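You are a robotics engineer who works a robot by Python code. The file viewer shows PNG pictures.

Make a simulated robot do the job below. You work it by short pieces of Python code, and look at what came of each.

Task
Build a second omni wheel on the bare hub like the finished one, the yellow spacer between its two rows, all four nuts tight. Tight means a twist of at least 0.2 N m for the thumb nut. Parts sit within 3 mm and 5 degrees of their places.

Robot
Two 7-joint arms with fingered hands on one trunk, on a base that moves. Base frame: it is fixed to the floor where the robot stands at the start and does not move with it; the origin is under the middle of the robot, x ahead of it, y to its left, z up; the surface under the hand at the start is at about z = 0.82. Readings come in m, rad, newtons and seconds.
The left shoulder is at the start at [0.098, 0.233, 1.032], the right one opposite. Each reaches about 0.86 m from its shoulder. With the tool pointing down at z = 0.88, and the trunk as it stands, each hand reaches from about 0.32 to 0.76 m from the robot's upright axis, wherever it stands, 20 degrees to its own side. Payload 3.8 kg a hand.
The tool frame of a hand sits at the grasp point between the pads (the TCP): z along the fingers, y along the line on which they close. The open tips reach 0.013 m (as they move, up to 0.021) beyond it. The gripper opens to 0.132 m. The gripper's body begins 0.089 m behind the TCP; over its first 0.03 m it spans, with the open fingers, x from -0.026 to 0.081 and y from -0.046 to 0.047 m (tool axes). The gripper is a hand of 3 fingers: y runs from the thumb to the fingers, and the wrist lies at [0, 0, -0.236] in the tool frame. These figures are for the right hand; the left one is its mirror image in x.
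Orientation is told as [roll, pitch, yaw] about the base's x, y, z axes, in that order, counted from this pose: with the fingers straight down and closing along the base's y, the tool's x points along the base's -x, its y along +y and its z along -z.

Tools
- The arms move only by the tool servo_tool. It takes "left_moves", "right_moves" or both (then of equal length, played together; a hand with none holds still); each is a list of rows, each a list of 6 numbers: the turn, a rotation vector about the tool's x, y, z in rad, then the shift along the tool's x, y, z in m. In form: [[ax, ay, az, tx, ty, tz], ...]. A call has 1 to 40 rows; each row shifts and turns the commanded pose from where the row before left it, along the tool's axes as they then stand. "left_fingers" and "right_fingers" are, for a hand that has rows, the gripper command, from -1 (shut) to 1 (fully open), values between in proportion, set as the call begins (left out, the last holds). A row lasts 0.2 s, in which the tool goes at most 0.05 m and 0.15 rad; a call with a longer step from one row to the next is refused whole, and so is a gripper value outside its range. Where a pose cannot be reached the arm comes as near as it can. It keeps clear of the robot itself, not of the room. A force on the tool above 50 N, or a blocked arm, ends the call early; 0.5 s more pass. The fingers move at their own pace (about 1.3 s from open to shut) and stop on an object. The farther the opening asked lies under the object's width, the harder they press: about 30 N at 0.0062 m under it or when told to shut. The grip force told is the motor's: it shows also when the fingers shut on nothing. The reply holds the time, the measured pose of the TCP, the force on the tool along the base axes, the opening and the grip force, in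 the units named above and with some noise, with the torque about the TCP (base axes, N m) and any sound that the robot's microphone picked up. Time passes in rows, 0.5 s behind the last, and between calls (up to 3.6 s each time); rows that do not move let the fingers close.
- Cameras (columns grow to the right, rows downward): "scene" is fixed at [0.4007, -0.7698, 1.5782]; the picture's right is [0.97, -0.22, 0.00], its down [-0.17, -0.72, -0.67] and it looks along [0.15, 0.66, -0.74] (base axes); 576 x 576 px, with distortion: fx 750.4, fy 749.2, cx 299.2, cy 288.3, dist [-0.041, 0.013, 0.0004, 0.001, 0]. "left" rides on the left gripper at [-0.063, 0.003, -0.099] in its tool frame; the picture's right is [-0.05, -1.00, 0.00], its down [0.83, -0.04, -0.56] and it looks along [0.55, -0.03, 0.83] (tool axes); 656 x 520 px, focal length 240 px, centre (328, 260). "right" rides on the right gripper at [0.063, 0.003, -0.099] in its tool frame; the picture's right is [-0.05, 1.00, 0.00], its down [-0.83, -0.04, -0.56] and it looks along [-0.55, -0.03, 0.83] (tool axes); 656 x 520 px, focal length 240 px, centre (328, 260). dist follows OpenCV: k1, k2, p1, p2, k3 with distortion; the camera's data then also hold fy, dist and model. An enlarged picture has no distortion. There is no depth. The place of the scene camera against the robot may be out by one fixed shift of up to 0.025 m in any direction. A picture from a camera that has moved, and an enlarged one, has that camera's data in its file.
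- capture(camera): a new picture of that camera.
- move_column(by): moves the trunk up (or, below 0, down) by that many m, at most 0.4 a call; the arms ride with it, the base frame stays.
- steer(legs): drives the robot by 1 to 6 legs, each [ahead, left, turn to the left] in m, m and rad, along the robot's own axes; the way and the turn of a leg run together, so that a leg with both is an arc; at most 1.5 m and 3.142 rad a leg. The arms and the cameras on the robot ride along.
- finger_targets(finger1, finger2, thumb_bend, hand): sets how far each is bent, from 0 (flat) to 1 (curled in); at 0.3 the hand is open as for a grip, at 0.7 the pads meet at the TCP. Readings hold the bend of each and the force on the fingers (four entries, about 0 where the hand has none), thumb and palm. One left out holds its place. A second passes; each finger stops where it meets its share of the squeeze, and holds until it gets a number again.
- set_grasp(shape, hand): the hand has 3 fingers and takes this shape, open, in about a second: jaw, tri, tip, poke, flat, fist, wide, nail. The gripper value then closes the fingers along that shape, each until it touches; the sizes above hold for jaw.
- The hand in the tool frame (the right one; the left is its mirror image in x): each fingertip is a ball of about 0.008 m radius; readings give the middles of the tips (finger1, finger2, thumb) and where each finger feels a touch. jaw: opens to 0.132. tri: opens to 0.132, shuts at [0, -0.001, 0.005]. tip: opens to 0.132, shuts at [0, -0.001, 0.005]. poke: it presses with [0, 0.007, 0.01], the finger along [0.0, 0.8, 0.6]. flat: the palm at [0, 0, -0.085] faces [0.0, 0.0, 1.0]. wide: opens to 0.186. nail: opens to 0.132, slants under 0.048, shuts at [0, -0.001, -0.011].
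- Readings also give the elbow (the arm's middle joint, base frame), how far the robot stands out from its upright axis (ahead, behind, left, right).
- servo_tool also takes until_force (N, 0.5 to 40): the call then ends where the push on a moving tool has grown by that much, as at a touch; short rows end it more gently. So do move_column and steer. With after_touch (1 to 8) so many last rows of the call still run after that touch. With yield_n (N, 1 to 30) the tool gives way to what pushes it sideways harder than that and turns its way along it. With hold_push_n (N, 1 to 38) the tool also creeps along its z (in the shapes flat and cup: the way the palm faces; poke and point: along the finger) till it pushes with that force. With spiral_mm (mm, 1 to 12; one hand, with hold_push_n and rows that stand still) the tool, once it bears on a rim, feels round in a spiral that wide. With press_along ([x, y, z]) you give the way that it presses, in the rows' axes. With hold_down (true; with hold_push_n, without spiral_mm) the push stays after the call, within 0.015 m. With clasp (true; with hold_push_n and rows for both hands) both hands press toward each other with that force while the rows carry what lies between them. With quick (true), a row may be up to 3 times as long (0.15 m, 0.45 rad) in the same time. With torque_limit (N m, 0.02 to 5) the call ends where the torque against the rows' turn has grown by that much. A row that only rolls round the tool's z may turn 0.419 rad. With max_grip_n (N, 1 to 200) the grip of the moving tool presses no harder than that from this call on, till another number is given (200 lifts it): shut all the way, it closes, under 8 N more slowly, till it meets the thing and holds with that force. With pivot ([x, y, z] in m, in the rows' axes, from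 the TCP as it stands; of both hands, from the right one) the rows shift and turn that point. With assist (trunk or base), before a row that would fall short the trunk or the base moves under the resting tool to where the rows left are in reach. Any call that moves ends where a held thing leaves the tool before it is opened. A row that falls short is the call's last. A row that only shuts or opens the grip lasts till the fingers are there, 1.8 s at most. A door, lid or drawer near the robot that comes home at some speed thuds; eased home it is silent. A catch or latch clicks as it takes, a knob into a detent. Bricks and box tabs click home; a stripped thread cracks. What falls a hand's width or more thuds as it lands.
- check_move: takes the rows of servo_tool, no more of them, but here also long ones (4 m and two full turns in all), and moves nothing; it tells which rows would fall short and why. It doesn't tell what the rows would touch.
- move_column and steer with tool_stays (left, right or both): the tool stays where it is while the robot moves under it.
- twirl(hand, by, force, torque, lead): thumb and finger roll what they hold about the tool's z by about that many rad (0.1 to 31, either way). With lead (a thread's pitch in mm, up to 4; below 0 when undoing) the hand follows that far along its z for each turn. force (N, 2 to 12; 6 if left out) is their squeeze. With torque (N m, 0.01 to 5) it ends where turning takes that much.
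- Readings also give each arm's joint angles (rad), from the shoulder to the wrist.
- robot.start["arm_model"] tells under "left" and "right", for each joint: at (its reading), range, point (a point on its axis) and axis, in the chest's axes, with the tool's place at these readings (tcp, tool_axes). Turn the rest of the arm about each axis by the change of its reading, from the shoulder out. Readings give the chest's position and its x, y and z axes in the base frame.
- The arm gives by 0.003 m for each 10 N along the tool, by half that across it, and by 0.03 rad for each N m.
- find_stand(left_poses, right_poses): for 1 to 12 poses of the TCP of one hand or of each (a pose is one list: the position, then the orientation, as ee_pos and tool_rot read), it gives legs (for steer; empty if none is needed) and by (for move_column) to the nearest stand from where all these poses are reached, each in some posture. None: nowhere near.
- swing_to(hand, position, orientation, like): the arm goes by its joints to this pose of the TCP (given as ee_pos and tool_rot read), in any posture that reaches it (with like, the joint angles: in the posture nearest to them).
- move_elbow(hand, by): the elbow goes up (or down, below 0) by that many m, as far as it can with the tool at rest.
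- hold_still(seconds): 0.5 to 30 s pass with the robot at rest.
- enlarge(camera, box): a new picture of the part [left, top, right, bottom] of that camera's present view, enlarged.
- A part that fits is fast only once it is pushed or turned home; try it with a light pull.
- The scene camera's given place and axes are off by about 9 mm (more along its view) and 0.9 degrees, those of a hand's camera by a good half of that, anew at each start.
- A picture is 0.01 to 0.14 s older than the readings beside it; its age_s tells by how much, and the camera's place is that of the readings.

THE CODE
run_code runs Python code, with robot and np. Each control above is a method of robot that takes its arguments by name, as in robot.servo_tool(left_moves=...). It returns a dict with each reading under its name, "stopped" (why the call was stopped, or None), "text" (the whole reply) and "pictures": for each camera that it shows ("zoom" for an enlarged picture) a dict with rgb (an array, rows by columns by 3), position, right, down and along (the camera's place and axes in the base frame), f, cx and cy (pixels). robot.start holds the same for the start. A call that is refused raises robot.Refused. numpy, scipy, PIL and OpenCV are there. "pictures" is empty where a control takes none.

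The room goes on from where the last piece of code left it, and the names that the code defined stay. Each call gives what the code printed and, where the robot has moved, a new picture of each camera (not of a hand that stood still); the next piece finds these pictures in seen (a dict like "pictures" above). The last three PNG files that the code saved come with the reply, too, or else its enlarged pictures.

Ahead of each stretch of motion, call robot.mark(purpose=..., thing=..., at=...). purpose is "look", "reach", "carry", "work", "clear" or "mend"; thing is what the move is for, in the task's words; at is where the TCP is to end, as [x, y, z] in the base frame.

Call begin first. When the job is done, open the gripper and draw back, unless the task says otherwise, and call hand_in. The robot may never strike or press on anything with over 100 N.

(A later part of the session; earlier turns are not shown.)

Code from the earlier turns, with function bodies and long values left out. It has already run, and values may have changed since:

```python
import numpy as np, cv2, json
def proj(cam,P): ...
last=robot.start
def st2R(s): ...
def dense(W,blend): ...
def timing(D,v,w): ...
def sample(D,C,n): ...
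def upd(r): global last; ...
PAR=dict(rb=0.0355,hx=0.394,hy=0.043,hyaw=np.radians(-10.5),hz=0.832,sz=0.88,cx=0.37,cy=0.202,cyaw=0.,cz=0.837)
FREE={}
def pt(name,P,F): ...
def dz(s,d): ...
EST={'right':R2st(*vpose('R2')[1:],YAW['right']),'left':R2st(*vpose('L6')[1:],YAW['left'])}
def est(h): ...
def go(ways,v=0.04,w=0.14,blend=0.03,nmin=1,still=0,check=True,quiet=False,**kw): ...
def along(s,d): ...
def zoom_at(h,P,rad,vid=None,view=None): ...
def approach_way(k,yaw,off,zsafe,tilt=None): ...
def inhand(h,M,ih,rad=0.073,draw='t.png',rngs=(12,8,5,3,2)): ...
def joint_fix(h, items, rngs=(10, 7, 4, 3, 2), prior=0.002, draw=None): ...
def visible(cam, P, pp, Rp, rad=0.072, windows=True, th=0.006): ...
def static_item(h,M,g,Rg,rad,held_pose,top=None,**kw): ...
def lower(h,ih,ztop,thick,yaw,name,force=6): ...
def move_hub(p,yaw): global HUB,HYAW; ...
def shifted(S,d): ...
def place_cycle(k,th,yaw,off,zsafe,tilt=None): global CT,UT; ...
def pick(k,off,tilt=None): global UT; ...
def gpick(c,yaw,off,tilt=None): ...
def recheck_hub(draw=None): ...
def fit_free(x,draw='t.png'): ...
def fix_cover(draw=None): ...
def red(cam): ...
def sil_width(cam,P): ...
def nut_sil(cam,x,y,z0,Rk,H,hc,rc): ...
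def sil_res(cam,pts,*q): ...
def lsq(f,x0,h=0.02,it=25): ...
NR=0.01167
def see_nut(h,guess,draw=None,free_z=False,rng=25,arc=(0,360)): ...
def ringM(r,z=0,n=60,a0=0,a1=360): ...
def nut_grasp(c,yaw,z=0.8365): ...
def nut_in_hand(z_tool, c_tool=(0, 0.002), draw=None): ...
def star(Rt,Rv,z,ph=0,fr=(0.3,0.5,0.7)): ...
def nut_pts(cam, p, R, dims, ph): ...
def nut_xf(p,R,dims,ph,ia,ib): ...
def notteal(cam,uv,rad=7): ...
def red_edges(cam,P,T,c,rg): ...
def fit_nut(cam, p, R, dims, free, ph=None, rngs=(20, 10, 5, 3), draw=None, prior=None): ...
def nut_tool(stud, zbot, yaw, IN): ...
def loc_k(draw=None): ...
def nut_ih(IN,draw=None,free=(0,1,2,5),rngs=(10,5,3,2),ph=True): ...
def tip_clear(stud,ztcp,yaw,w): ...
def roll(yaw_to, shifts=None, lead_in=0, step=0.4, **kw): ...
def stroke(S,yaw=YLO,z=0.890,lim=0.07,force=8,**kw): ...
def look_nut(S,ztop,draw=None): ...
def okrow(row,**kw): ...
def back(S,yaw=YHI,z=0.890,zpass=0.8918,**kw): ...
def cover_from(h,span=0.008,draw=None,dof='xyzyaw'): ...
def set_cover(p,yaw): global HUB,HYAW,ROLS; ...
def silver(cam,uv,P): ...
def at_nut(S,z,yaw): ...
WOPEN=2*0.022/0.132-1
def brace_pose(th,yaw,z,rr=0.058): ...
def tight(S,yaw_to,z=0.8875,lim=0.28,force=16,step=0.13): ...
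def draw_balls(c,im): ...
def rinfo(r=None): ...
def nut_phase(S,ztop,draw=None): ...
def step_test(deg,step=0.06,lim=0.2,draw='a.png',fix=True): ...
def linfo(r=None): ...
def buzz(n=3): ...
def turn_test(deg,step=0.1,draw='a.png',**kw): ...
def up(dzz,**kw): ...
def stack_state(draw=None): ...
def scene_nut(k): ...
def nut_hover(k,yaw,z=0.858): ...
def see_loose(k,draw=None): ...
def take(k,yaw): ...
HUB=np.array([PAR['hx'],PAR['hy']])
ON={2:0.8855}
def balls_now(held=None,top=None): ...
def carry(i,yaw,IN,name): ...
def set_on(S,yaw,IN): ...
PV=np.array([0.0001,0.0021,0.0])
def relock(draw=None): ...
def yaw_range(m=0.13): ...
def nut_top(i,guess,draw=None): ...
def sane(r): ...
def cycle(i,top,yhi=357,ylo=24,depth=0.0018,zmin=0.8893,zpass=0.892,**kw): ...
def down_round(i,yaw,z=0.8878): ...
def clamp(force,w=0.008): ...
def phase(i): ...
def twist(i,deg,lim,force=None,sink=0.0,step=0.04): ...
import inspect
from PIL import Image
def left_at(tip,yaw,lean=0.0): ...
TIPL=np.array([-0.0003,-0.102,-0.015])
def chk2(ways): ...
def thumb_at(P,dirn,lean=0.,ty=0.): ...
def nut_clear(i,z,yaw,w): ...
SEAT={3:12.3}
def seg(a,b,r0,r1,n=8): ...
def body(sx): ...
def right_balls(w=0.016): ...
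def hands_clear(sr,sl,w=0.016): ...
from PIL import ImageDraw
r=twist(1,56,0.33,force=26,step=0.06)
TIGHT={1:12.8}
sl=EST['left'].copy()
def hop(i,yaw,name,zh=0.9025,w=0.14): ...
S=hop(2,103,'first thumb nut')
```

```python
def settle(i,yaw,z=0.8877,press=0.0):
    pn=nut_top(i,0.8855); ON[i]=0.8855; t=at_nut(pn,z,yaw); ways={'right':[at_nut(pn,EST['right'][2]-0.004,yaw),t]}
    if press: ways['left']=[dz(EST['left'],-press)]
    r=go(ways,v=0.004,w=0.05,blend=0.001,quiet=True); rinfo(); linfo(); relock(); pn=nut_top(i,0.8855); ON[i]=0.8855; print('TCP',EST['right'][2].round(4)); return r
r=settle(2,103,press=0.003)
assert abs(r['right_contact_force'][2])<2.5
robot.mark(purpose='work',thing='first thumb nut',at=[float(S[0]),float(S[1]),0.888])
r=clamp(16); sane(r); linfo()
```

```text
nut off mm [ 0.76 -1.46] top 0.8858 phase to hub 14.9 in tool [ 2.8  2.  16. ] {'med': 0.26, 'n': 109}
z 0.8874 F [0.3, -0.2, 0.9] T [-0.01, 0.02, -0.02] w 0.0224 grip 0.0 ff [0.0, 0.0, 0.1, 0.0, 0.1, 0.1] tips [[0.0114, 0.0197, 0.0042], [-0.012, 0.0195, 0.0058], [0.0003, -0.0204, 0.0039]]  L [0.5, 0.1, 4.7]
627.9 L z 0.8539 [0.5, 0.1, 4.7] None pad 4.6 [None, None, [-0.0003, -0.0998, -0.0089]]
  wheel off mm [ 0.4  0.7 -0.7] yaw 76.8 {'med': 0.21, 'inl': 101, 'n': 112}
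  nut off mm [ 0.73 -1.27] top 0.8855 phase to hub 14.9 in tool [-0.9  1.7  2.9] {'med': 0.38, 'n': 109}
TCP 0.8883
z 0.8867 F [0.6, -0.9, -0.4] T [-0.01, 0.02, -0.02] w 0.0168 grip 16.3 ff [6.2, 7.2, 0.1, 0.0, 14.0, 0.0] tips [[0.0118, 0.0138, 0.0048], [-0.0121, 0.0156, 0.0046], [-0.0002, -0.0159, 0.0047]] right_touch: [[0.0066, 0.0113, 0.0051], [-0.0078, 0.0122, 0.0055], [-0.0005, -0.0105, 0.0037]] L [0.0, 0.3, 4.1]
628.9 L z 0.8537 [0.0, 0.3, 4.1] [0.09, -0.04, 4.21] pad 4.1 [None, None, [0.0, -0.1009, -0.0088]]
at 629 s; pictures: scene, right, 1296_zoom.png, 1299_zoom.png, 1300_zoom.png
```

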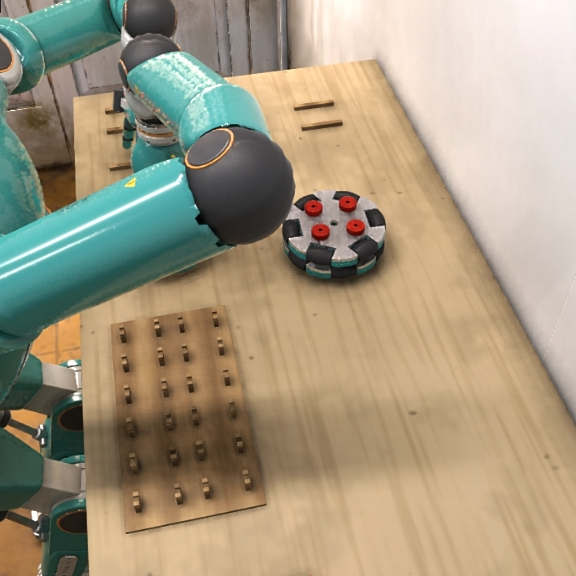

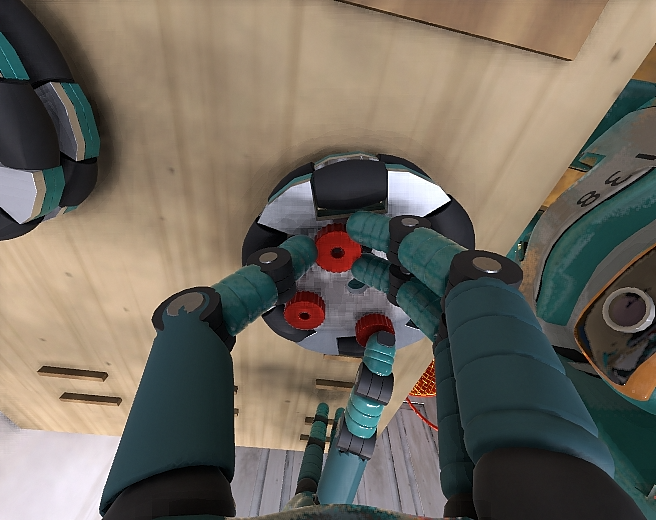

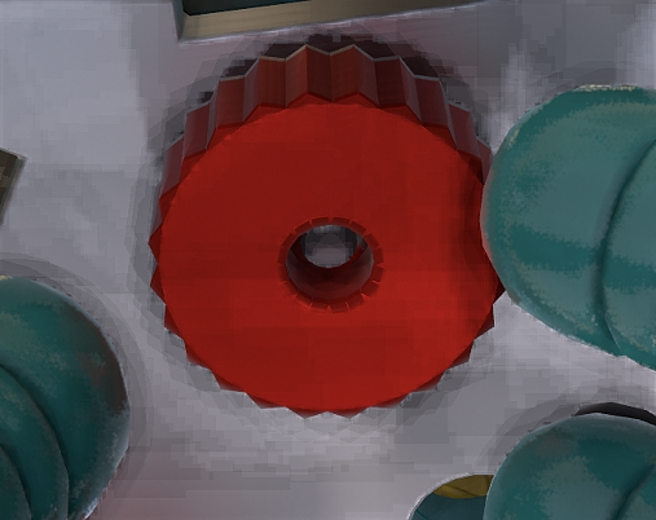

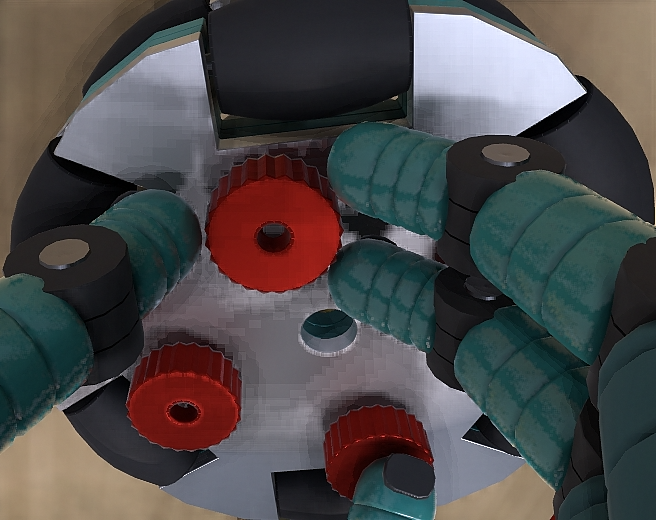

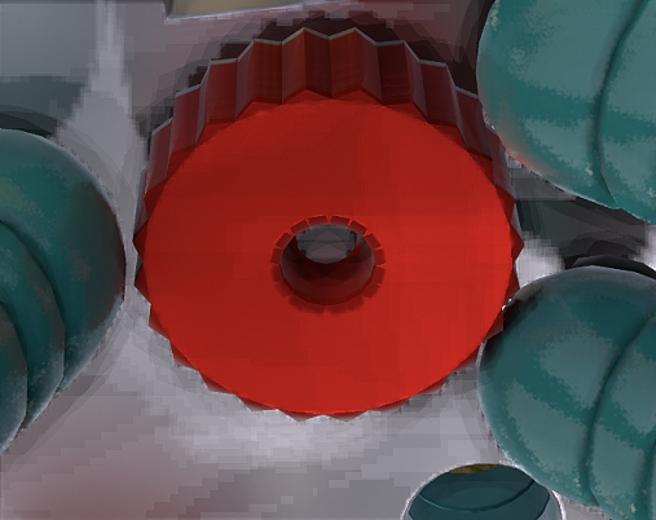

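```python
r=twist(2,64,0.32,force=24,step=0.06); linfo()
```

```text
yaw 87.9 dt 2.0 F [-1.0, -1.2, -0.4] T [0.0, 0.05, 0.21] w 0.0167 ff [14.2, 13.2, 0.1, 0.1, 21.4, 0.1] L [0.2, 1.1, 1.1] | stopped in row 6 (right hand): the torque grew by the amount asked; the commanded pose is now the measured one | []
z 0.8872 F [-1.0, -1.2, -0.4] T [0.0, 0.05, 0.21] w 0.0167 grip 24.2 ff [14.2, 13.2, 0.1, 0.1, 21.4, 0.1] tips [[0.0119, 0.0121, 0.0036], [-0.0122, 0.0162, 0.0047], [-0.0003, -0.0166, 0.0026]] right_touch: [[0.0068, 0.01, 0.0037], [-0.0089, 0.0128, 0.0051], [-0.0002, -0.0103, 0.0032]] L [0.2, 1.1, 1.1]
  wheel off mm [-0.4  1.6  0.5] yaw 75.2 {'med': 0.32, 'inl': 76, 'n': 94}
Traceback (most recent call last):
  File "code217", line 1, in <module>
    r=twist(2,64,0.32,force=24,step=0.06); linfo()
  File "code175", line 6, in twist
    r=roll(y0-deg,lambda u:np.array([0,0,-sink*u]),step=step,torque_limit=lim,**kw); rinfo(); relock(); p1=phase(i)
                                                                                              ~~~~~~^^
  File "code167", line 10, in relock
    if not(info['med']<0.6 and info['inl']>80): raise RuntimeError('bad cover fit')
                                                ^^^^^^^^^^^^^^^^^^^^^^^^^^^^^^^^^^^
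RuntimeError: bad cover fit
at 631 s; pictures: scene, right, 1303_zoom.png, 1305_zoom.png
```

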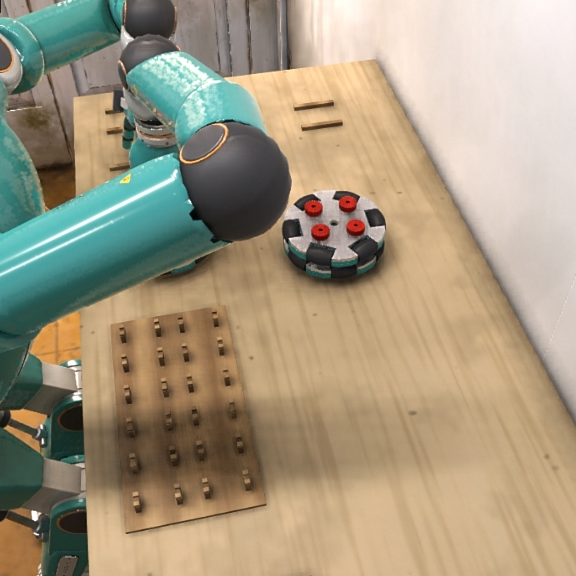

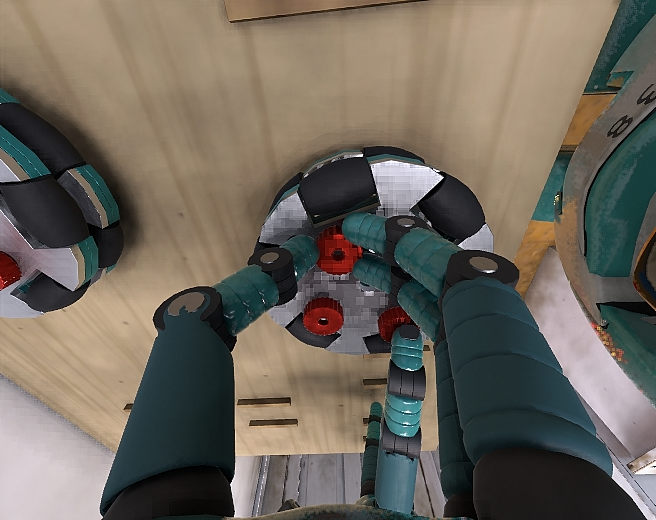

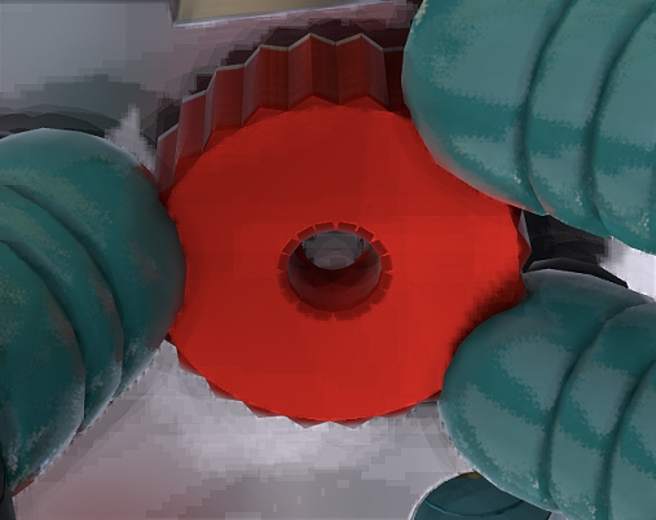

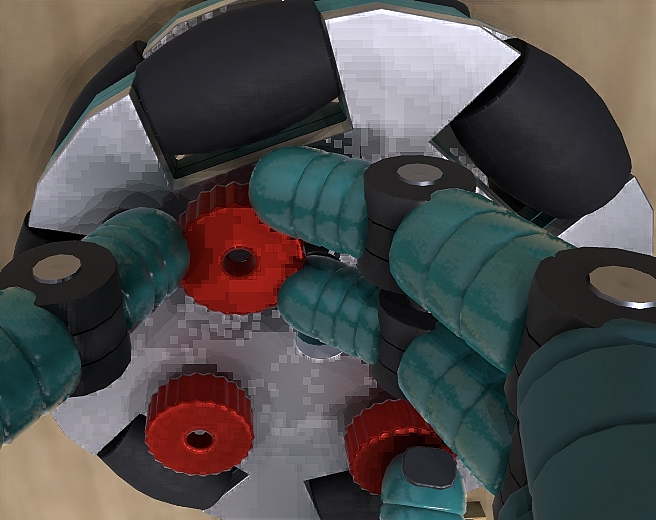

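```python
src=inspect.getsource(relock).replace("info['inl']>80","info['inl']>60"); exec(src)
relock('a.png'); print('phase s2',phase(2)); nut_top(2,0.8855,'b.png'); ON[2]=0.8855; TIGHT[2]=phase(2); print(np.degrees(PAR['hyaw']),HUB); linfo(); print(EST['left'], pt('s4',PAR,FREE), est('left')[0]+est('left')[1]@TIPL)
```

```text
wheel off mm [-0.4  1.6  0.5] yaw 75.2 {'med': 0.31, 'inl': 77, 'n': 93}
phase s2 14.311925896236792
  nut off mm [ 0.69 -1.3 ] top 0.8855 phase to hub 14.3 in tool [-2.4  2.5  2. ] {'med': 0.38, 'n': 69}
-14.769999999999998 [0.4001 0.0322]
630.9 L z 0.8542 [0.2, 1.1, 1.1] None pad 1.4 [None, None, [-0.0008, -0.0999, -0.0074]]
[ 0.374   0.1557  0.8519 -0.0074  0.2266  0.2421] [0.383  0.0616 0.8811] [0.3799 0.0596 0.8887]
at 631 s; pictures: a.png, b.png
```

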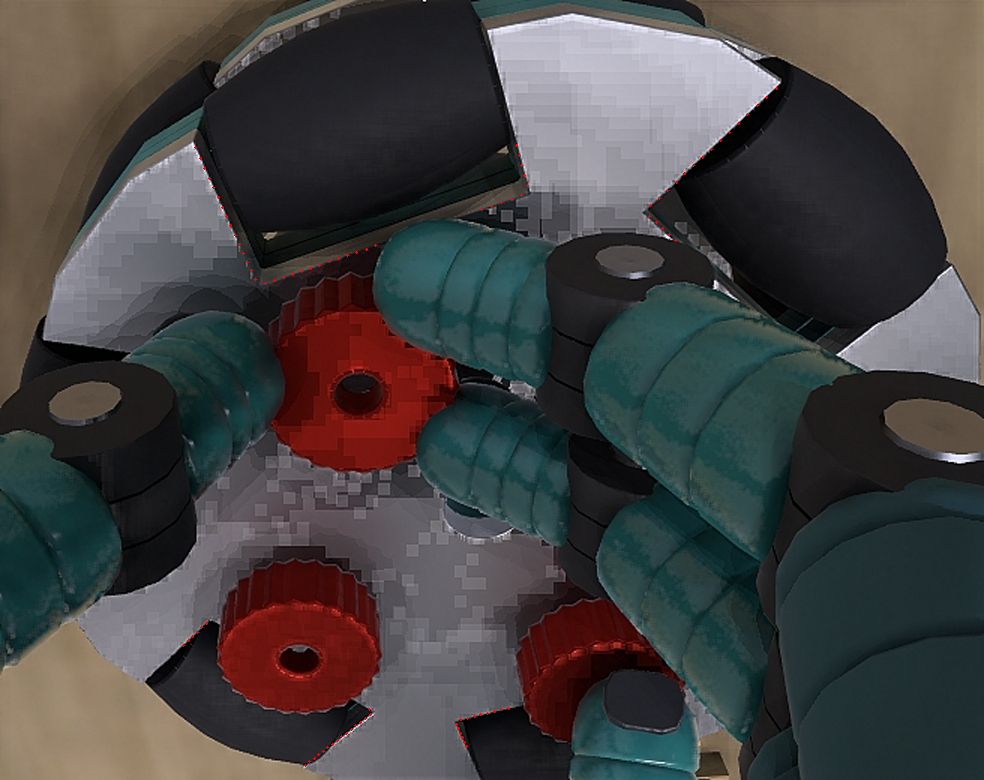

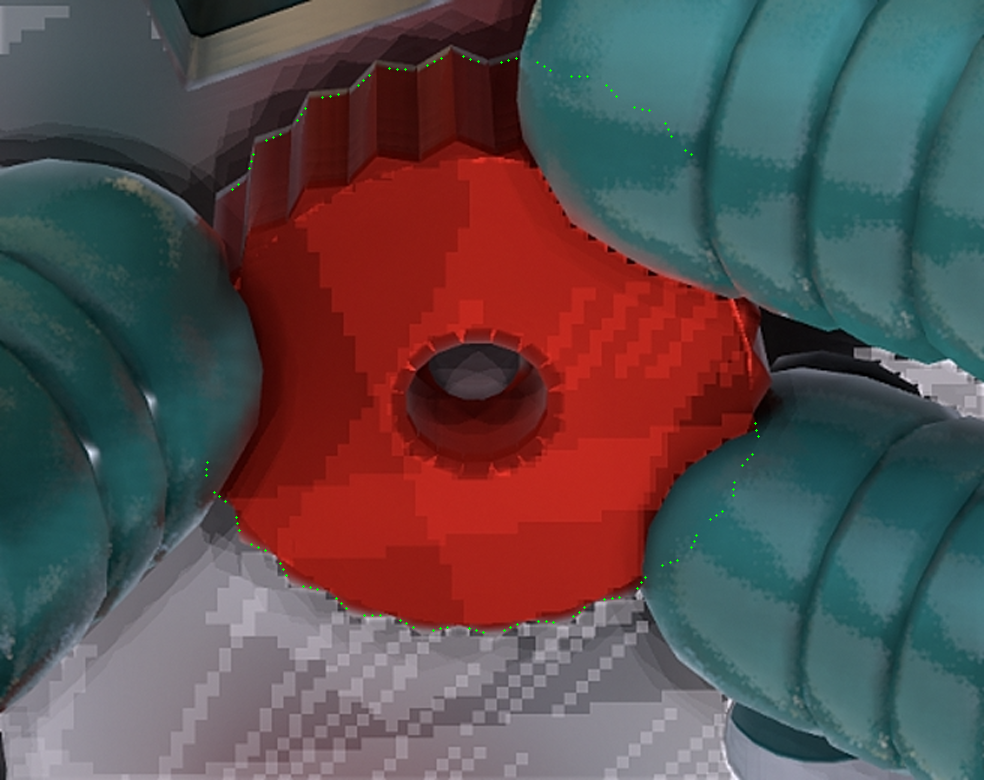

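```python
S1=pt('s1',PAR,FREE)+[0.0004,-0.001,0]
for dirn,lean,ty in((20,10,0),(35,10,0),(50,10,0),(50,12,8),(65,12,8)):
    tl=thumb_at([S1[0]+0.002,S1[1]+0.001,0.8925],dirn,lean,ty); far=tl[:3]+st2R(tl)@[0,0.102,-0.012]
    print(dirn,lean,ty,'far tips',far.round(3),chk2({'left':[dz(EST['left'],0.015),dz(tl,0.014),tl]})[:100])
    for i,Y in ((3,range(90,20,-10)),(4,range(170,70,-10))):
        Si=pt('s%d'%i,PAR,FREE); print('  s',i,[(y,round(hands_clear(at_nut(Si,0.888,y),tl))) for y in Y])
for i,Y in ((3,range(90,20,-5)),(4,range(170,70,-5))):
    Si=pt('s%d'%i,PAR,FREE)+[0.0004,-0.001,0]; print('s',i,[(y,round(float(tip_clear(Si,0.888,y,0.015)),1),round(float(min(tip_clear(Si,0.888,y,0.021),nut_clear(i,0.888,y,0.021))),1)) for y in Y])
```

```text
20 10 0 far tips [0.62  0.118 0.854] every row is in reach
  s 3 [(90, 22), (80, 28), (70, 34), (60, 41), (50, 46), (40, 45), (30, 43)]
  s 4 [(170, 23), (160, 26), (150, 29), (140, 27), (130, 22), (120, 16), (110, 10), (100, 3), (90, -2), (80, -4)]
35 10 0 far tips [0.596 0.165 0.854] every row is in reach
  s 3 [(90, 22), (80, 28), (70, 34), (60, 41), (50, 46), (40, 45), (30, 43)]
  s 4 [(170, 23), (160, 26), (150, 29), (140, 27), (130, 21), (120, 12), (110, 3), (100, -2), (90, -4), (80, -5)]
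50 10 0 far tips [0.56  0.203 0.854] every row is in reach
  s 3 [(90, 22), (80, 28), (70, 34), (60, 41), (50, 46), (40, 45), (30, 43)]
  s 4 [(170, 23), (160, 26), (150, 29), (140, 21), (130, 11), (120, 2), (110, -5), (100, -7), (90, -7), (80, -6)]
50 12 8 far tips [0.557 0.204 0.847] every row is in reach
  s 3 [(90, 22), (80, 28), (70, 34), (60, 41), (50, 46), (40, 45), (30, 43)]
  s 4 [(170, 23), (160, 26), (150, 29), (140, 27), (130, 18), (120, 8), (110, 1), (100, -3), (90, -5), (80, -5)]
65 12 8 far tips [0.513 0.231 0.847] every row is in reach
  s 3 [(90, 22), (80, 28), (70, 34), (60, 41), (50, 46), (40, 45), (30, 43)]
  s 4 [(170, 23), (160, 26), (150, 27), (140, 16), (130, 7), (120, -2), (110, -7), (100, -8), (90, -7), (80, -6)]
s 3 [(90, -0.7, -1.2), (85, -0.4, -0.8), (80, 0.0, -0.6), (75, 0.5, -0.8), (70, 1.1, -0.5), (65, 1.5, 0.2), (60, 2.1, 1.3), (55, 2.9, 2.7), (50, 3.8, 4.5), (45, 4.8, 5.8), (40, 5.9, 6.3), (35, 7.0, 4.4), (30, 7.6, 2.8), (25, 7.3, 1.5)]
s 4 [(170, 1.2, 0.0), (165, 1.6, 0.4), (160, 2.1, 0.9), (155, 2.7, 1.5), (150, 3.4, 0.9), (145, 4.2, 0.1), (140, 5.1, -0.1), (135, 6.1, -0.0), (130, 6.2, 0.6), (125, 6.2, 1.6), (120, 6.3, 2.9), (115, 6.7, 4.5), (110, 7.2, 5.1), (105, 6.5, 5.8), (100, 5.4, 4.3), (95, 4.3, 2.5), (90, 3.4, 1.1), (85, 2.6, 0.0), (80, 2.0, -0.6), (75, 1.5, -0.8)]
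at 631 s; pictures: scene
```

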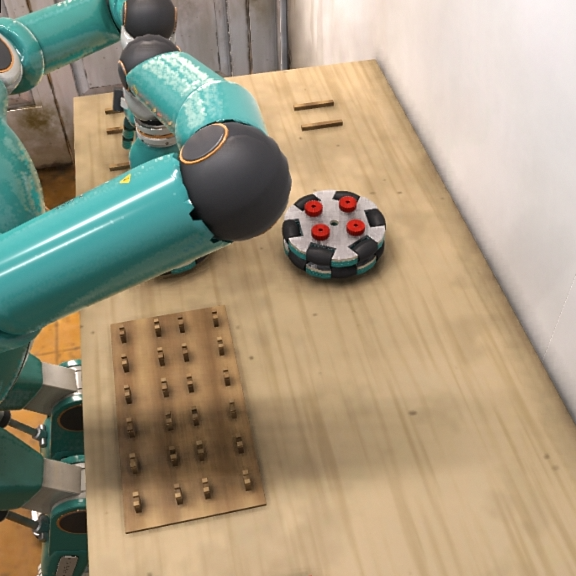

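```python
S=pt('s3',PAR,FREE)+[0.0004,-0.001,0]; s=EST['right'].copy(); t=at_nut(S,0.9025,77)
a=s.copy(); a[2]=0.9045; b=s+0.85*(t-s); b[2]=0.9055
tl=thumb_at([S1[0]+0.001,S1[1]+0.001,0.9025],50,11,8); l0=EST['left'].copy(); la=dz(l0,0.014); lb=l0+0.85*(tl-l0); lb[2]=tl[2]+0.003
ways={'right':[a,b,t],'left':[la,lb,tl]}
SS={}
for h in ways:
    D=dense([EST[h]]+ways[h],0.004); SS[h]=sample(D,timing(D,0.015,0.12),12)
print([round(hands_clear(x,y,0.024)) for x,y in zip(SS['right'],SS['left'])]); print([(y[:3]+st2R(y)@TIPL).round(3) for y in SS['left']])
assert min(hands_clear(x,y,0.024) for x,y in zip(SS['right'],SS['left']))>6
robot.mark(purpose='reach',thing='third thumb nut',at=[float(S[0]),float(S[1]),0.888])
upd(robot.servo_tool(right_moves=[[0.]*6],right_fingers=WOPEN)); rinfo()
r=go(ways,v=0.015,w=0.12,blend=0.004); rinfo(); linfo()
relock(); print('phase s3',phase(3),'at seat',SEAT[3])
def thumb_check(i):
    Q=pt('s%d'%i,PAR,FREE); pl,Rl=est('left'); tipw=pl+Rl@np.array(last['left_fingertips'][2]); print('tip',tipw,'nut',Q); ims=[]
    for h in ('right','left'):
        cam=zoom_at(h,[Q[0],Q[1],0.895],0.035); im=Image.fromarray(cam['rgb']); d=ImageDraw.Draw(im)
        th=np.linspace(0,2*np.pi,40); ring=np.c_[Q[0]+NR*np.cos(th),Q[1]+NR*np.sin(th),np.full(40,0.8855)]
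        for u,v in proj(cam,ring): d.ellipse([u-1,v-1,u+1,v+1],fill='yellow')
        v=tipw-cam['position']; v/=np.linalg.norm(v); e1=np.cross(v,[0,0,1]); e1/=np.linalg.norm(e1); e2=np.cross(v,e1)
        for u,v_ in proj(cam,tipw+0.0085*(np.cos(th)[:,None]*e1+np.sin(th)[:,None]*e2)): d.ellipse([u-1,v_-1,u+1,v_+1],fill='magenta')
        ims.append(im)
    ims[0].save('a.png'); ims[1].save('b.png')
thumb_check(1)
```

```text
[28, 28, 25, 21, 17, 17, 21, 24, 24, 27, 29, 30]
[array([0.38 , 0.06 , 0.892]), array([0.38, 0.06, 0.9 ]), array([0.385, 0.056, 0.903]), array([0.39 , 0.053, 0.904]), array([0.396, 0.051, 0.904]), array([0.401, 0.049, 0.904]), array([0.407, 0.048, 0.905]), array([0.413, 0.047, 0.905]), array([0.419, 0.048, 0.906]), array([0.425, 0.048, 0.905]), array([0.43 , 0.049, 0.903]), array([0.431, 0.049, 0.902])]
z 0.8876 F [-0.5, -2.3, 0.0] T [0.0, 0.01, 0.08] w 0.021 grip 0.1 ff [1.4, 0.1, 0.0, 0.0, 0.2, 0.1] tips [[0.0124, 0.0158, 0.0058], [-0.0128, 0.0208, 0.0044], [-0.0001, -0.0191, 0.0037]] right_touch: [[0.0067, 0.0105, 0.0051], -, -] L [-0.2, 1.0, 1.4]
right pos [0.3731 0.014  0.9033] yaw/tx/ty [76.32  0.34  0.23] F [0.2, 0.0, 0.3] T [0.01, -0.03, 0.0] w 0.024 grip 0.0 stop None
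left pos [0.4902 0.1254 0.87  ] yaw/tx/ty [-39.87  11.16   7.73] F [0.3, -0.2, -0.5] T [0.03, 0.03, -0.02] w 0.185 grip 0.2 stop None
z 0.9033 F [0.2, 0.0, 0.3] T [0.01, -0.03, 0.0] w 0.024 grip 0.0 ff [0.1, 0.1, 0.1, 0.0, 0.1, 0.1] tips [[0.0125, 0.0184, 0.0048], [-0.0118, 0.0197, 0.0045], [0.0, -0.0206, 0.0039]]  L [0.3, -0.2, -0.5]
634.6 L z 0.87 [0.3, -0.2, -0.5] None pad 0.0 None
  wheel off mm [-0.9 -0.5  0. ] yaw 75.4 {'med': 0.21, 'inl': 147, 'n': 157}
phase s3 12.830449362235623 at seat 12.3
tip [0.4308 0.0499 0.903 ] nut [0.4289 0.0492 0.8811]
at 635 s; pictures: scene, right, left, a.png, b.png
```

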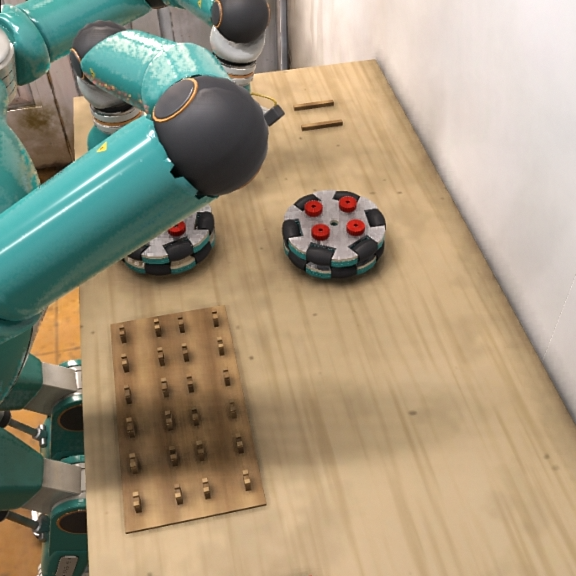

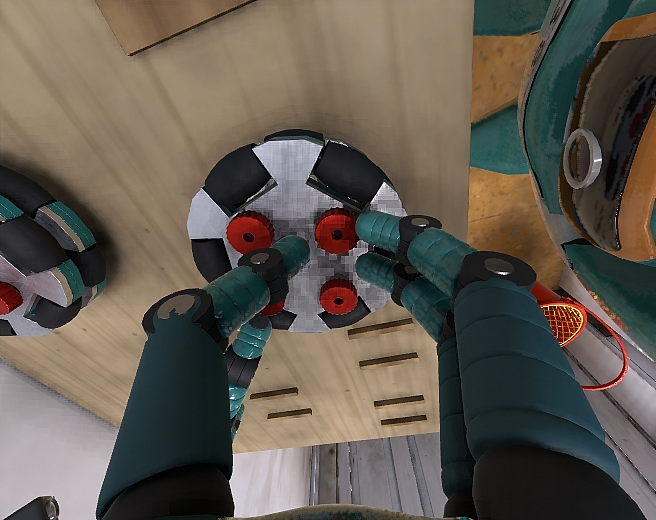

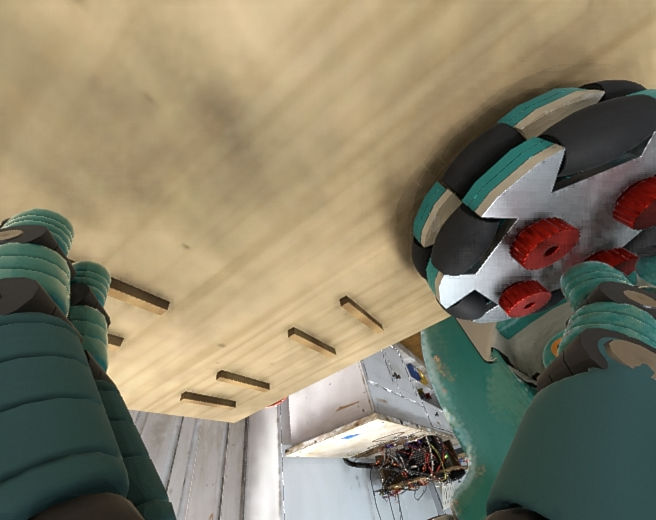

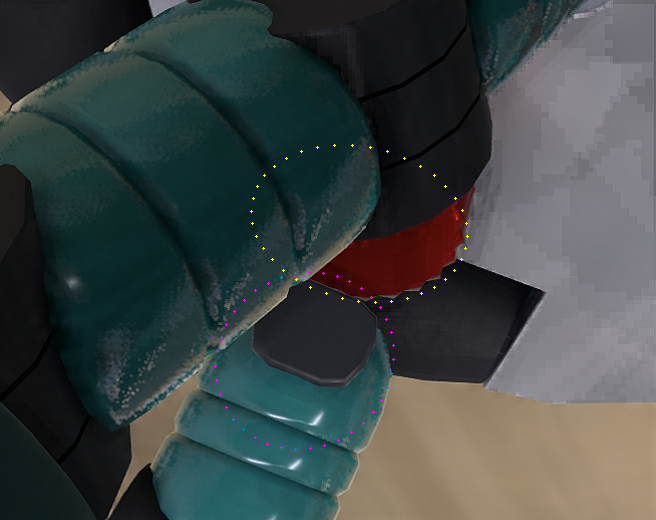

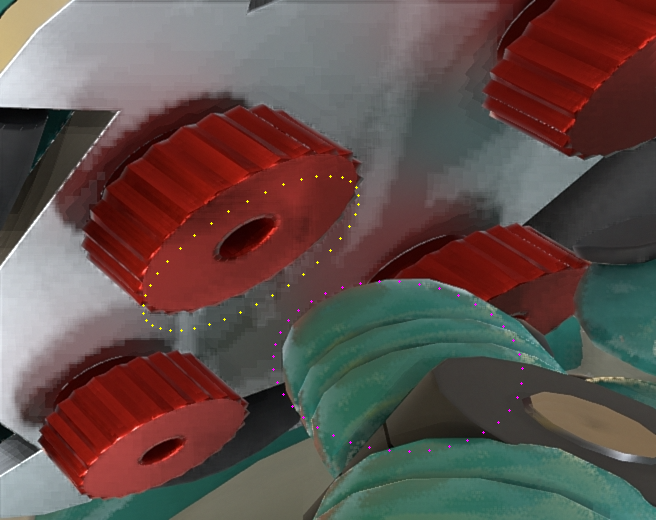

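```python
r=settle(3,77,z=0.8882,press=0.0155)
```

```text
nut off mm [ 0.53 -1.52] top 0.8862 phase to hub 12.8 in tool [ 1.4  2.5 16.6] {'med': 0.27, 'n': 110}
z 0.8882 F [0.2, 0.0, 0.6] T [0.01, 0.01, 0.0] w 0.024 grip 0.1 ff [0.1, 0.0, 0.0, 0.0, 0.0, 0.1] tips [[0.0125, 0.0184, 0.0048], [-0.0118, 0.0197, 0.0045], [0.0, -0.0206, 0.0039]]  L [0.2, -0.6, 2.7]
636.2 L z 0.8554 [0.2, -0.6, 2.7] None pad 2.4 [None, None, [-0.0018, -0.0991, -0.0103]]
  wheel off mm [-0.7 -0.2 -0.3] yaw 75.1 {'med': 0.31, 'inl': 146, 'n': 168}
  nut off mm [ 0.68 -1.55] top 0.8859 phase to hub 12.9 in tool [0.5 2.3 2.6] {'med': 0.31, 'n': 106}
TCP 0.8885
at 636 s; pictures: scene, right, left, 1325_zoom.png, 1328_zoom.png, 1329_zoom.png
```

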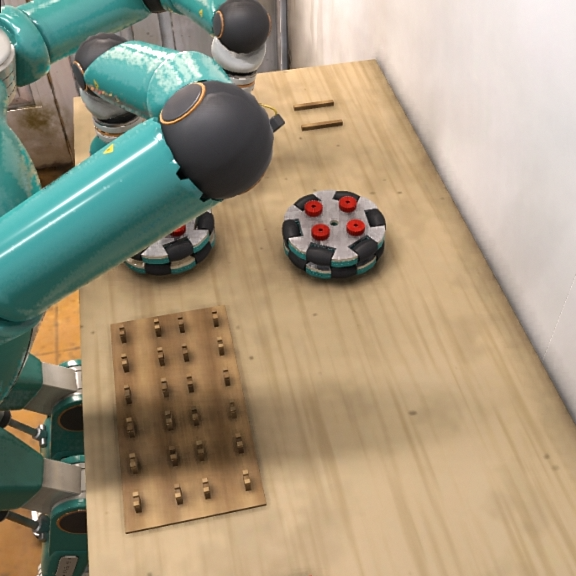

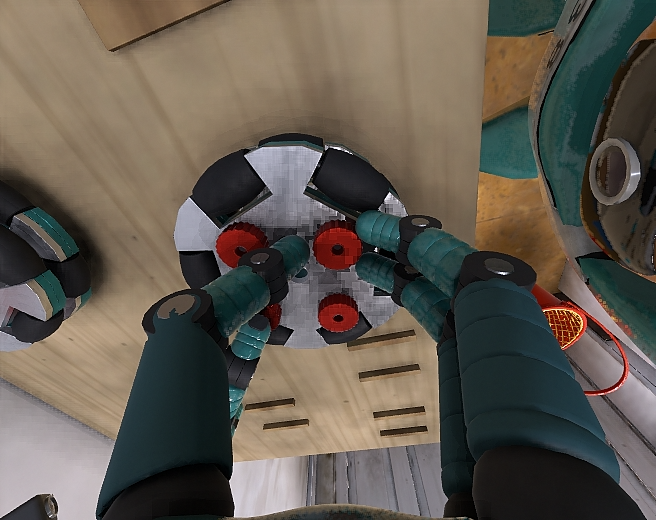

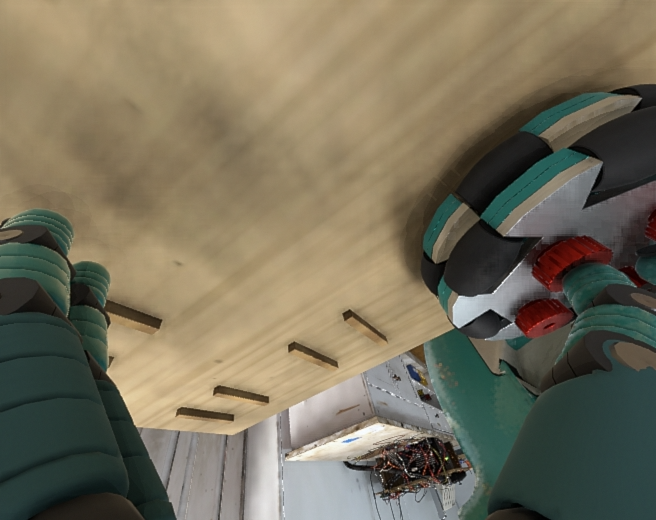

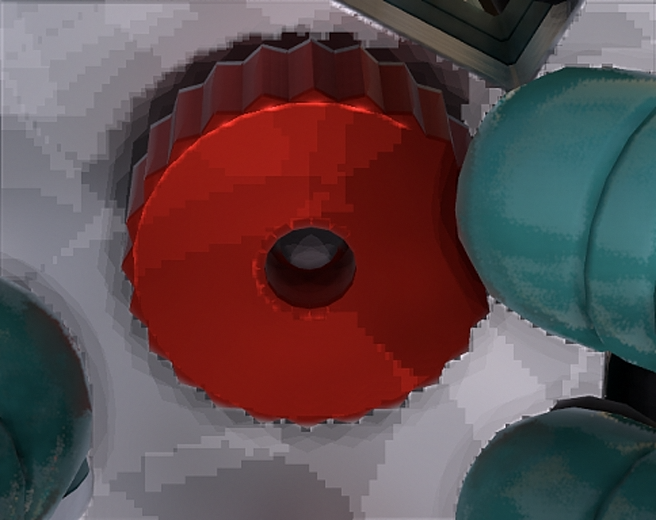

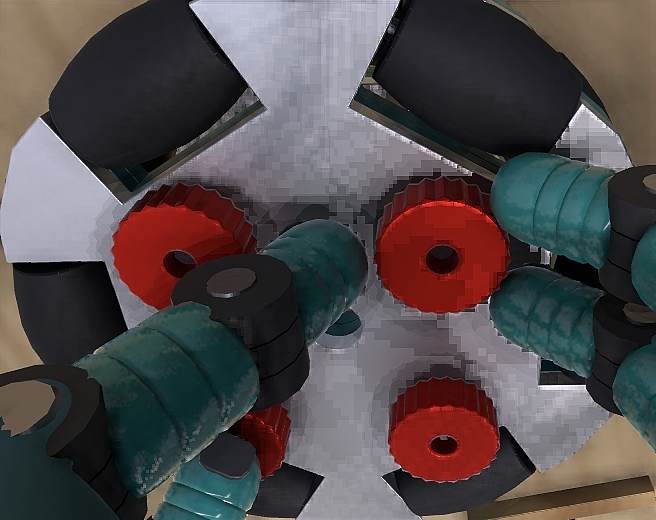

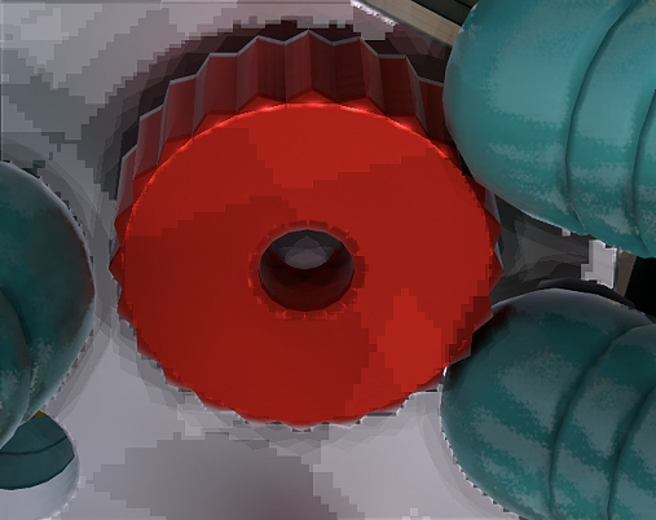

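```python
robot.mark(purpose='work',thing='third thumb nut',at=[float(S[0]),float(S[1]),0.888])
tz=est('left')[1].T@np.array([0,0,-0.0012])
r=upd(robot.servo_tool(right_moves=[[0.]*6]*2,left_moves=[[0,0,0,*map(float,tz)]]*2,right_fingers=2*0.008/0.132-1,max_grip_n=16)); EST['left'][2]-=0.0012; rinfo(); linfo(); sane(r)
r=twist(3,50,0.32,force=24,sink=0.0005,step=0.06); linfo()
```

```text
z 0.888 F [-0.3, 0.7, -0.5] T [0.04, -0.02, 0.06] w 0.0179 grip 16.1 ff [5.2, 5.0, 0.0, 0.0, 10.5, 0.0] tips [[0.0126, 0.0163, 0.0055], [-0.012, 0.0166, 0.0049], [0.0007, -0.0173, 0.0035]] right_touch: [[0.0081, 0.0118, 0.0048], [-0.0065, 0.0122, 0.005], [0.0014, -0.0108, 0.0041]] L [-2.5, -1.8, 5.4]
637.0 L z 0.8527 [-2.5, -1.8, 5.4] None pad 6.0 [None, None, [-0.0014, -0.0999, -0.0097]]
yaw 27.5 dt 4.0 F [-2.5, 0.1, 0.5] T [-0.07, -0.04, 0.25] w 0.0172 ff [13.3, 14.1, 0.0, 0.1, 21.0, 0.0] L [-0.4, -1.0, 3.2] | None | []
z 0.8894 F [-2.5, 0.1, 0.5] T [-0.07, -0.04, 0.25] w 0.0172 grip 24.1 ff [13.3, 14.1, 0.0, 0.1, 21.0, 0.0] tips [[0.0118, 0.0126, 0.0039], [-0.0113, 0.0173, 0.0065], [-0.0001, -0.0151, 0.0025]] right_touch: [[0.0067, 0.0111, 0.0048], [-0.0094, 0.0129, 0.0054], [-0.0001, -0.0097, 0.0055]] L [-0.4, -1.0, 3.2]
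  wheel off mm [ 1.8  1.2 -0.7] yaw 74.2 {'med': 0.17, 'inl': 144, 'n': 165}
  hand -49.3 wheel -0.9 nut on stud (mod 15) -0.5 phase 12.4 TCP z 0.8892
641.0 L z 0.8542 [-0.4, -1.0, 3.2] None pad 4.7 [None, None, [-0.0008, -0.0986, -0.0102]]
at 641 s; pictures: scene, right, 1332_zoom.png, 1334_zoom.png, 1335_zoom.png
```

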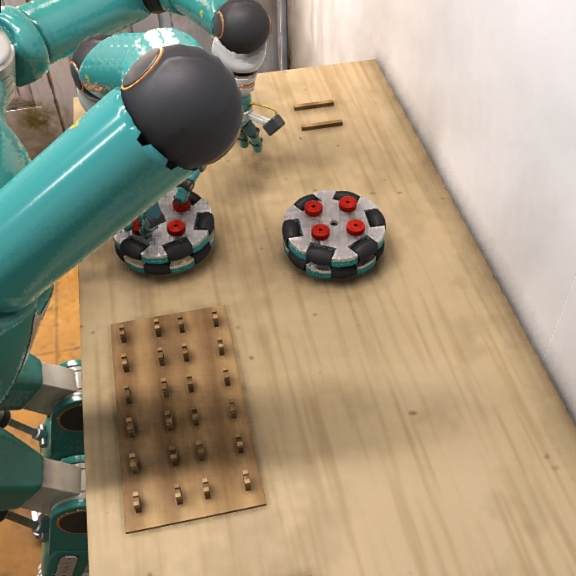

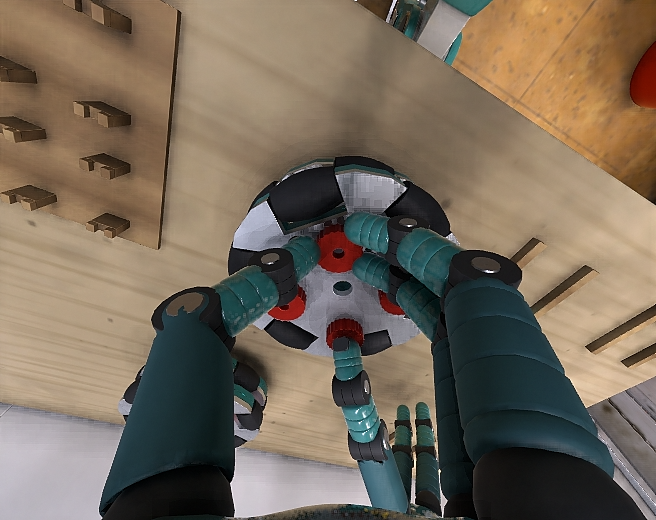

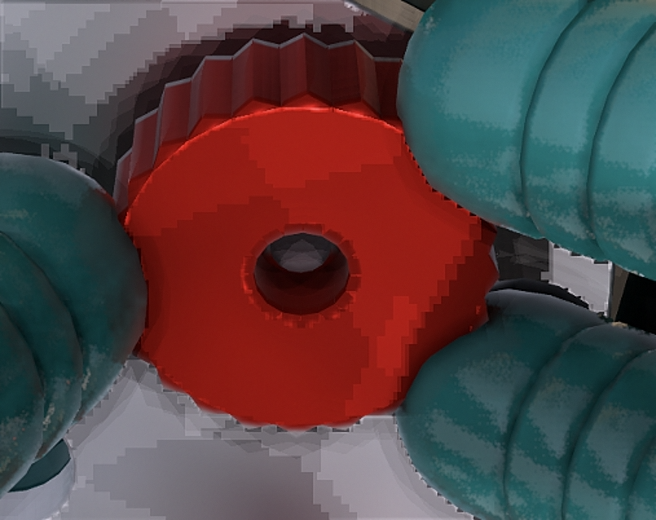

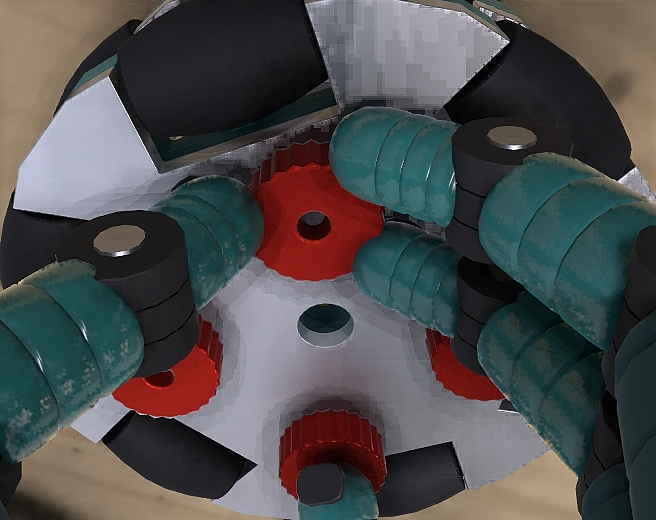

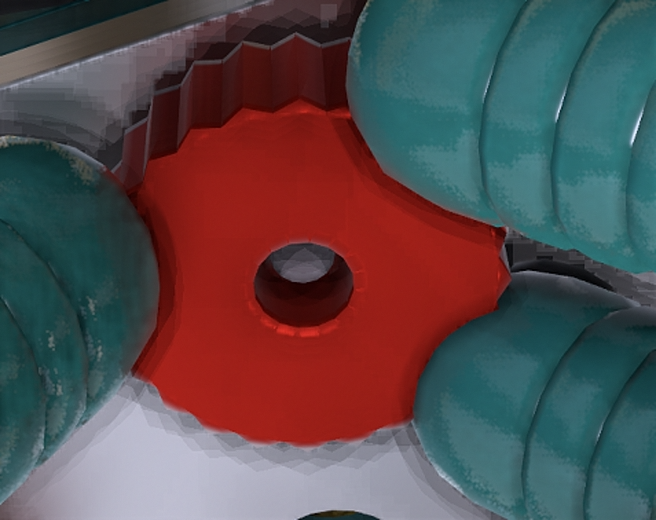

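```python
pn=nut_top(3,0.8855); ON[3]=0.8855
back(pn,yaw=59,z=0.8877,zpass=0.8885); relock(); nut_top(3,0.8855); ON[3]=0.8855; print(EST['right'][2]); linfo()
assert abs(last['right_contact_force'][2])<2.5
r=clamp(16); sane(r)
r=twist(3,32,0.32,force=25,step=0.05); linfo()
```

```text
nut off mm [ 0.36 -1.31] top 0.886 phase to hub 12.4 in tool [-1.9  2.7  3.2] {'med': 0.31, 'n': 66}
Traceback (most recent call last):
  File "code223", line 2, in <module>
    back(pn,yaw=59,z=0.8877,zpass=0.8885); relock(); nut_top(3,0.8855); ON[3]=0.8855; print(EST['right'][2]); linfo()
    ~~~~^^^^^^^^^^^^^^^^^^^^^^^^^^^^^^^^^
  File "code126", line 5, in back
    return roll(yaw,f,lead_in=int(last['right_width']<0.019),right_fingers=WOPEN,**kw)
  File "code124", line 8, in roll
    t0=last['time']; r=upd(robot.servo_tool(right_moves=rows,pivot=list(map(float,PV)),**kw))
                           ~~~~~~~~~~~~~~~~^^^^^^^^^^^^^^^^^^^^^^^^^^^^^^^^^^^^^^^^^^^^^^^^^
Refused: row 3 steps farther than a row can; nothing moved
at 641 s; pictures: scene, 1337_zoom.png
```

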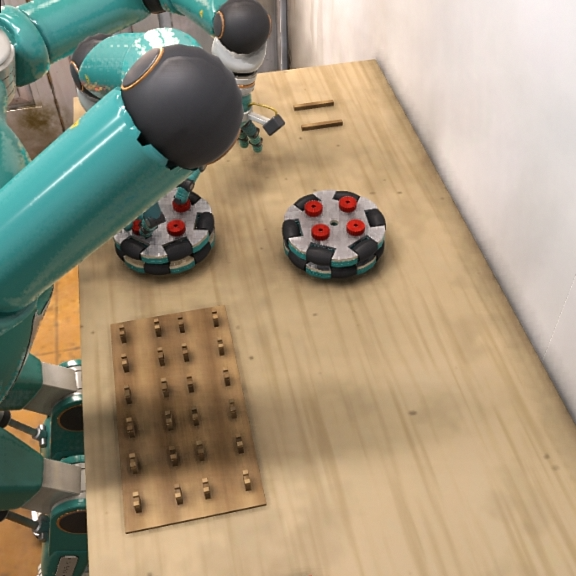

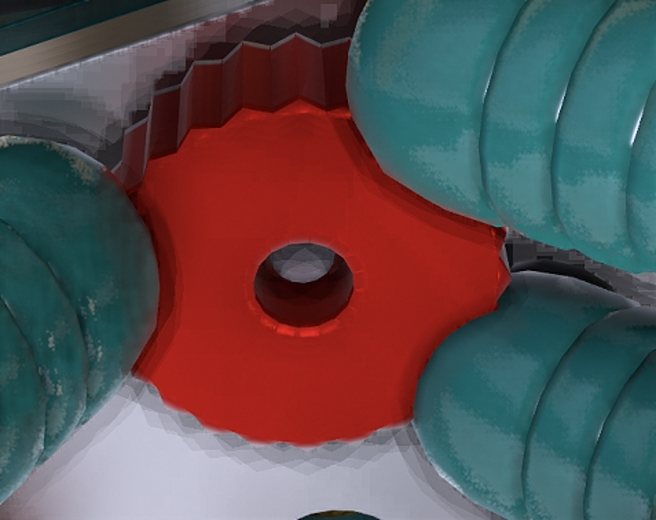

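```python
back(pn,yaw=59,z=0.8879,zpass=0.8879,step=0.14); relock(); nut_top(3,0.8855); ON[3]=0.8855; print(EST['right'][2]); linfo()
assert abs(last['right_contact_force'][2])<2.5
r=clamp(16); sane(r)
r=twist(3,32,0.32,force=25,step=0.05); linfo()
```

```text
yaw 58.2 dt 1.9 F [-1.7, 1.0, 0.8] T [0.01, 0.01, -0.06] w 0.0224 ff [2.7, 0.0, 0.0, 0.0, 0.5, 0.0] L [-1.1, -0.1, 3.9] | None | []
  wheel off mm [-1.3 -0.3  0.1] yaw 74.3 {'med': 0.27, 'inl': 153, 'n': 164}
  nut off mm [ 0.46 -1.43] top 0.886 phase to hub 13.4 in tool [1.5 2.6 1.6] {'med': 0.32, 'n': 98}
0.887561315054229
642.9 L z 0.8543 [-1.1, -0.1, 3.9] None pad 4.9 [None, None, [-0.0012, -0.0995, -0.0101]]
z 0.8866 F [-3.0, 2.3, 0.2] T [0.01, 0.03, -0.01] w 0.0194 grip 16.1 ff [7.1, 6.0, 0.1, 0.0, 9.7, 0.0] tips [[0.0119, 0.0169, 0.0049], [-0.0119, 0.016, 0.0052], [-0.0001, -0.0161, 0.0035]] right_touch: [[0.0095, 0.0125, 0.0051], [-0.0081, 0.0106, 0.0051], [0.0002, -0.009, 0.0029]] L [0.1, -1.2, 4.2]
yaw 26.6 dt 4.5 F [-1.8, 1.6, 0.2] T [0.04, 0.05, 0.22] w 0.0175 ff [18.7, 13.4, 0.1, 0.0, 21.4, 0.1] L [-0.8, -1.2, 5.7] | None | []
z 0.8868 F [-1.8, 1.6, 0.2] T [0.04, 0.05, 0.22] w 0.0175 grip 25.3 ff [18.7, 13.4, 0.1, 0.0, 21.4, 0.1] tips [[0.0122, 0.0166, 0.0049], [-0.0119, 0.016, 0.0052], [0.0002, -0.0153, 0.0028]] right_touch: [[0.008, 0.0122, 0.0053], [-0.0078, 0.0121, 0.0045], [0.0001, -0.0094, 0.0032]] L [-0.8, -1.2, 5.7]
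  wheel off mm [0.2 0.6 0.6] yaw 72.9 {'med': 0.19, 'inl': 146, 'n': 163}
  hand -31.6 wheel -1.4 nut on stud (mod 15) 0.3 phase 13.8 TCP z 0.8867
648.3 L z 0.8544 [-0.8, -1.2, 5.7] None pad 5.1 [None, None, [-0.001, -0.0983, -0.0097]]
at 648 s; pictures: scene, 1344_zoom.png, 1346_zoom.png, 1347_zoom.png
```

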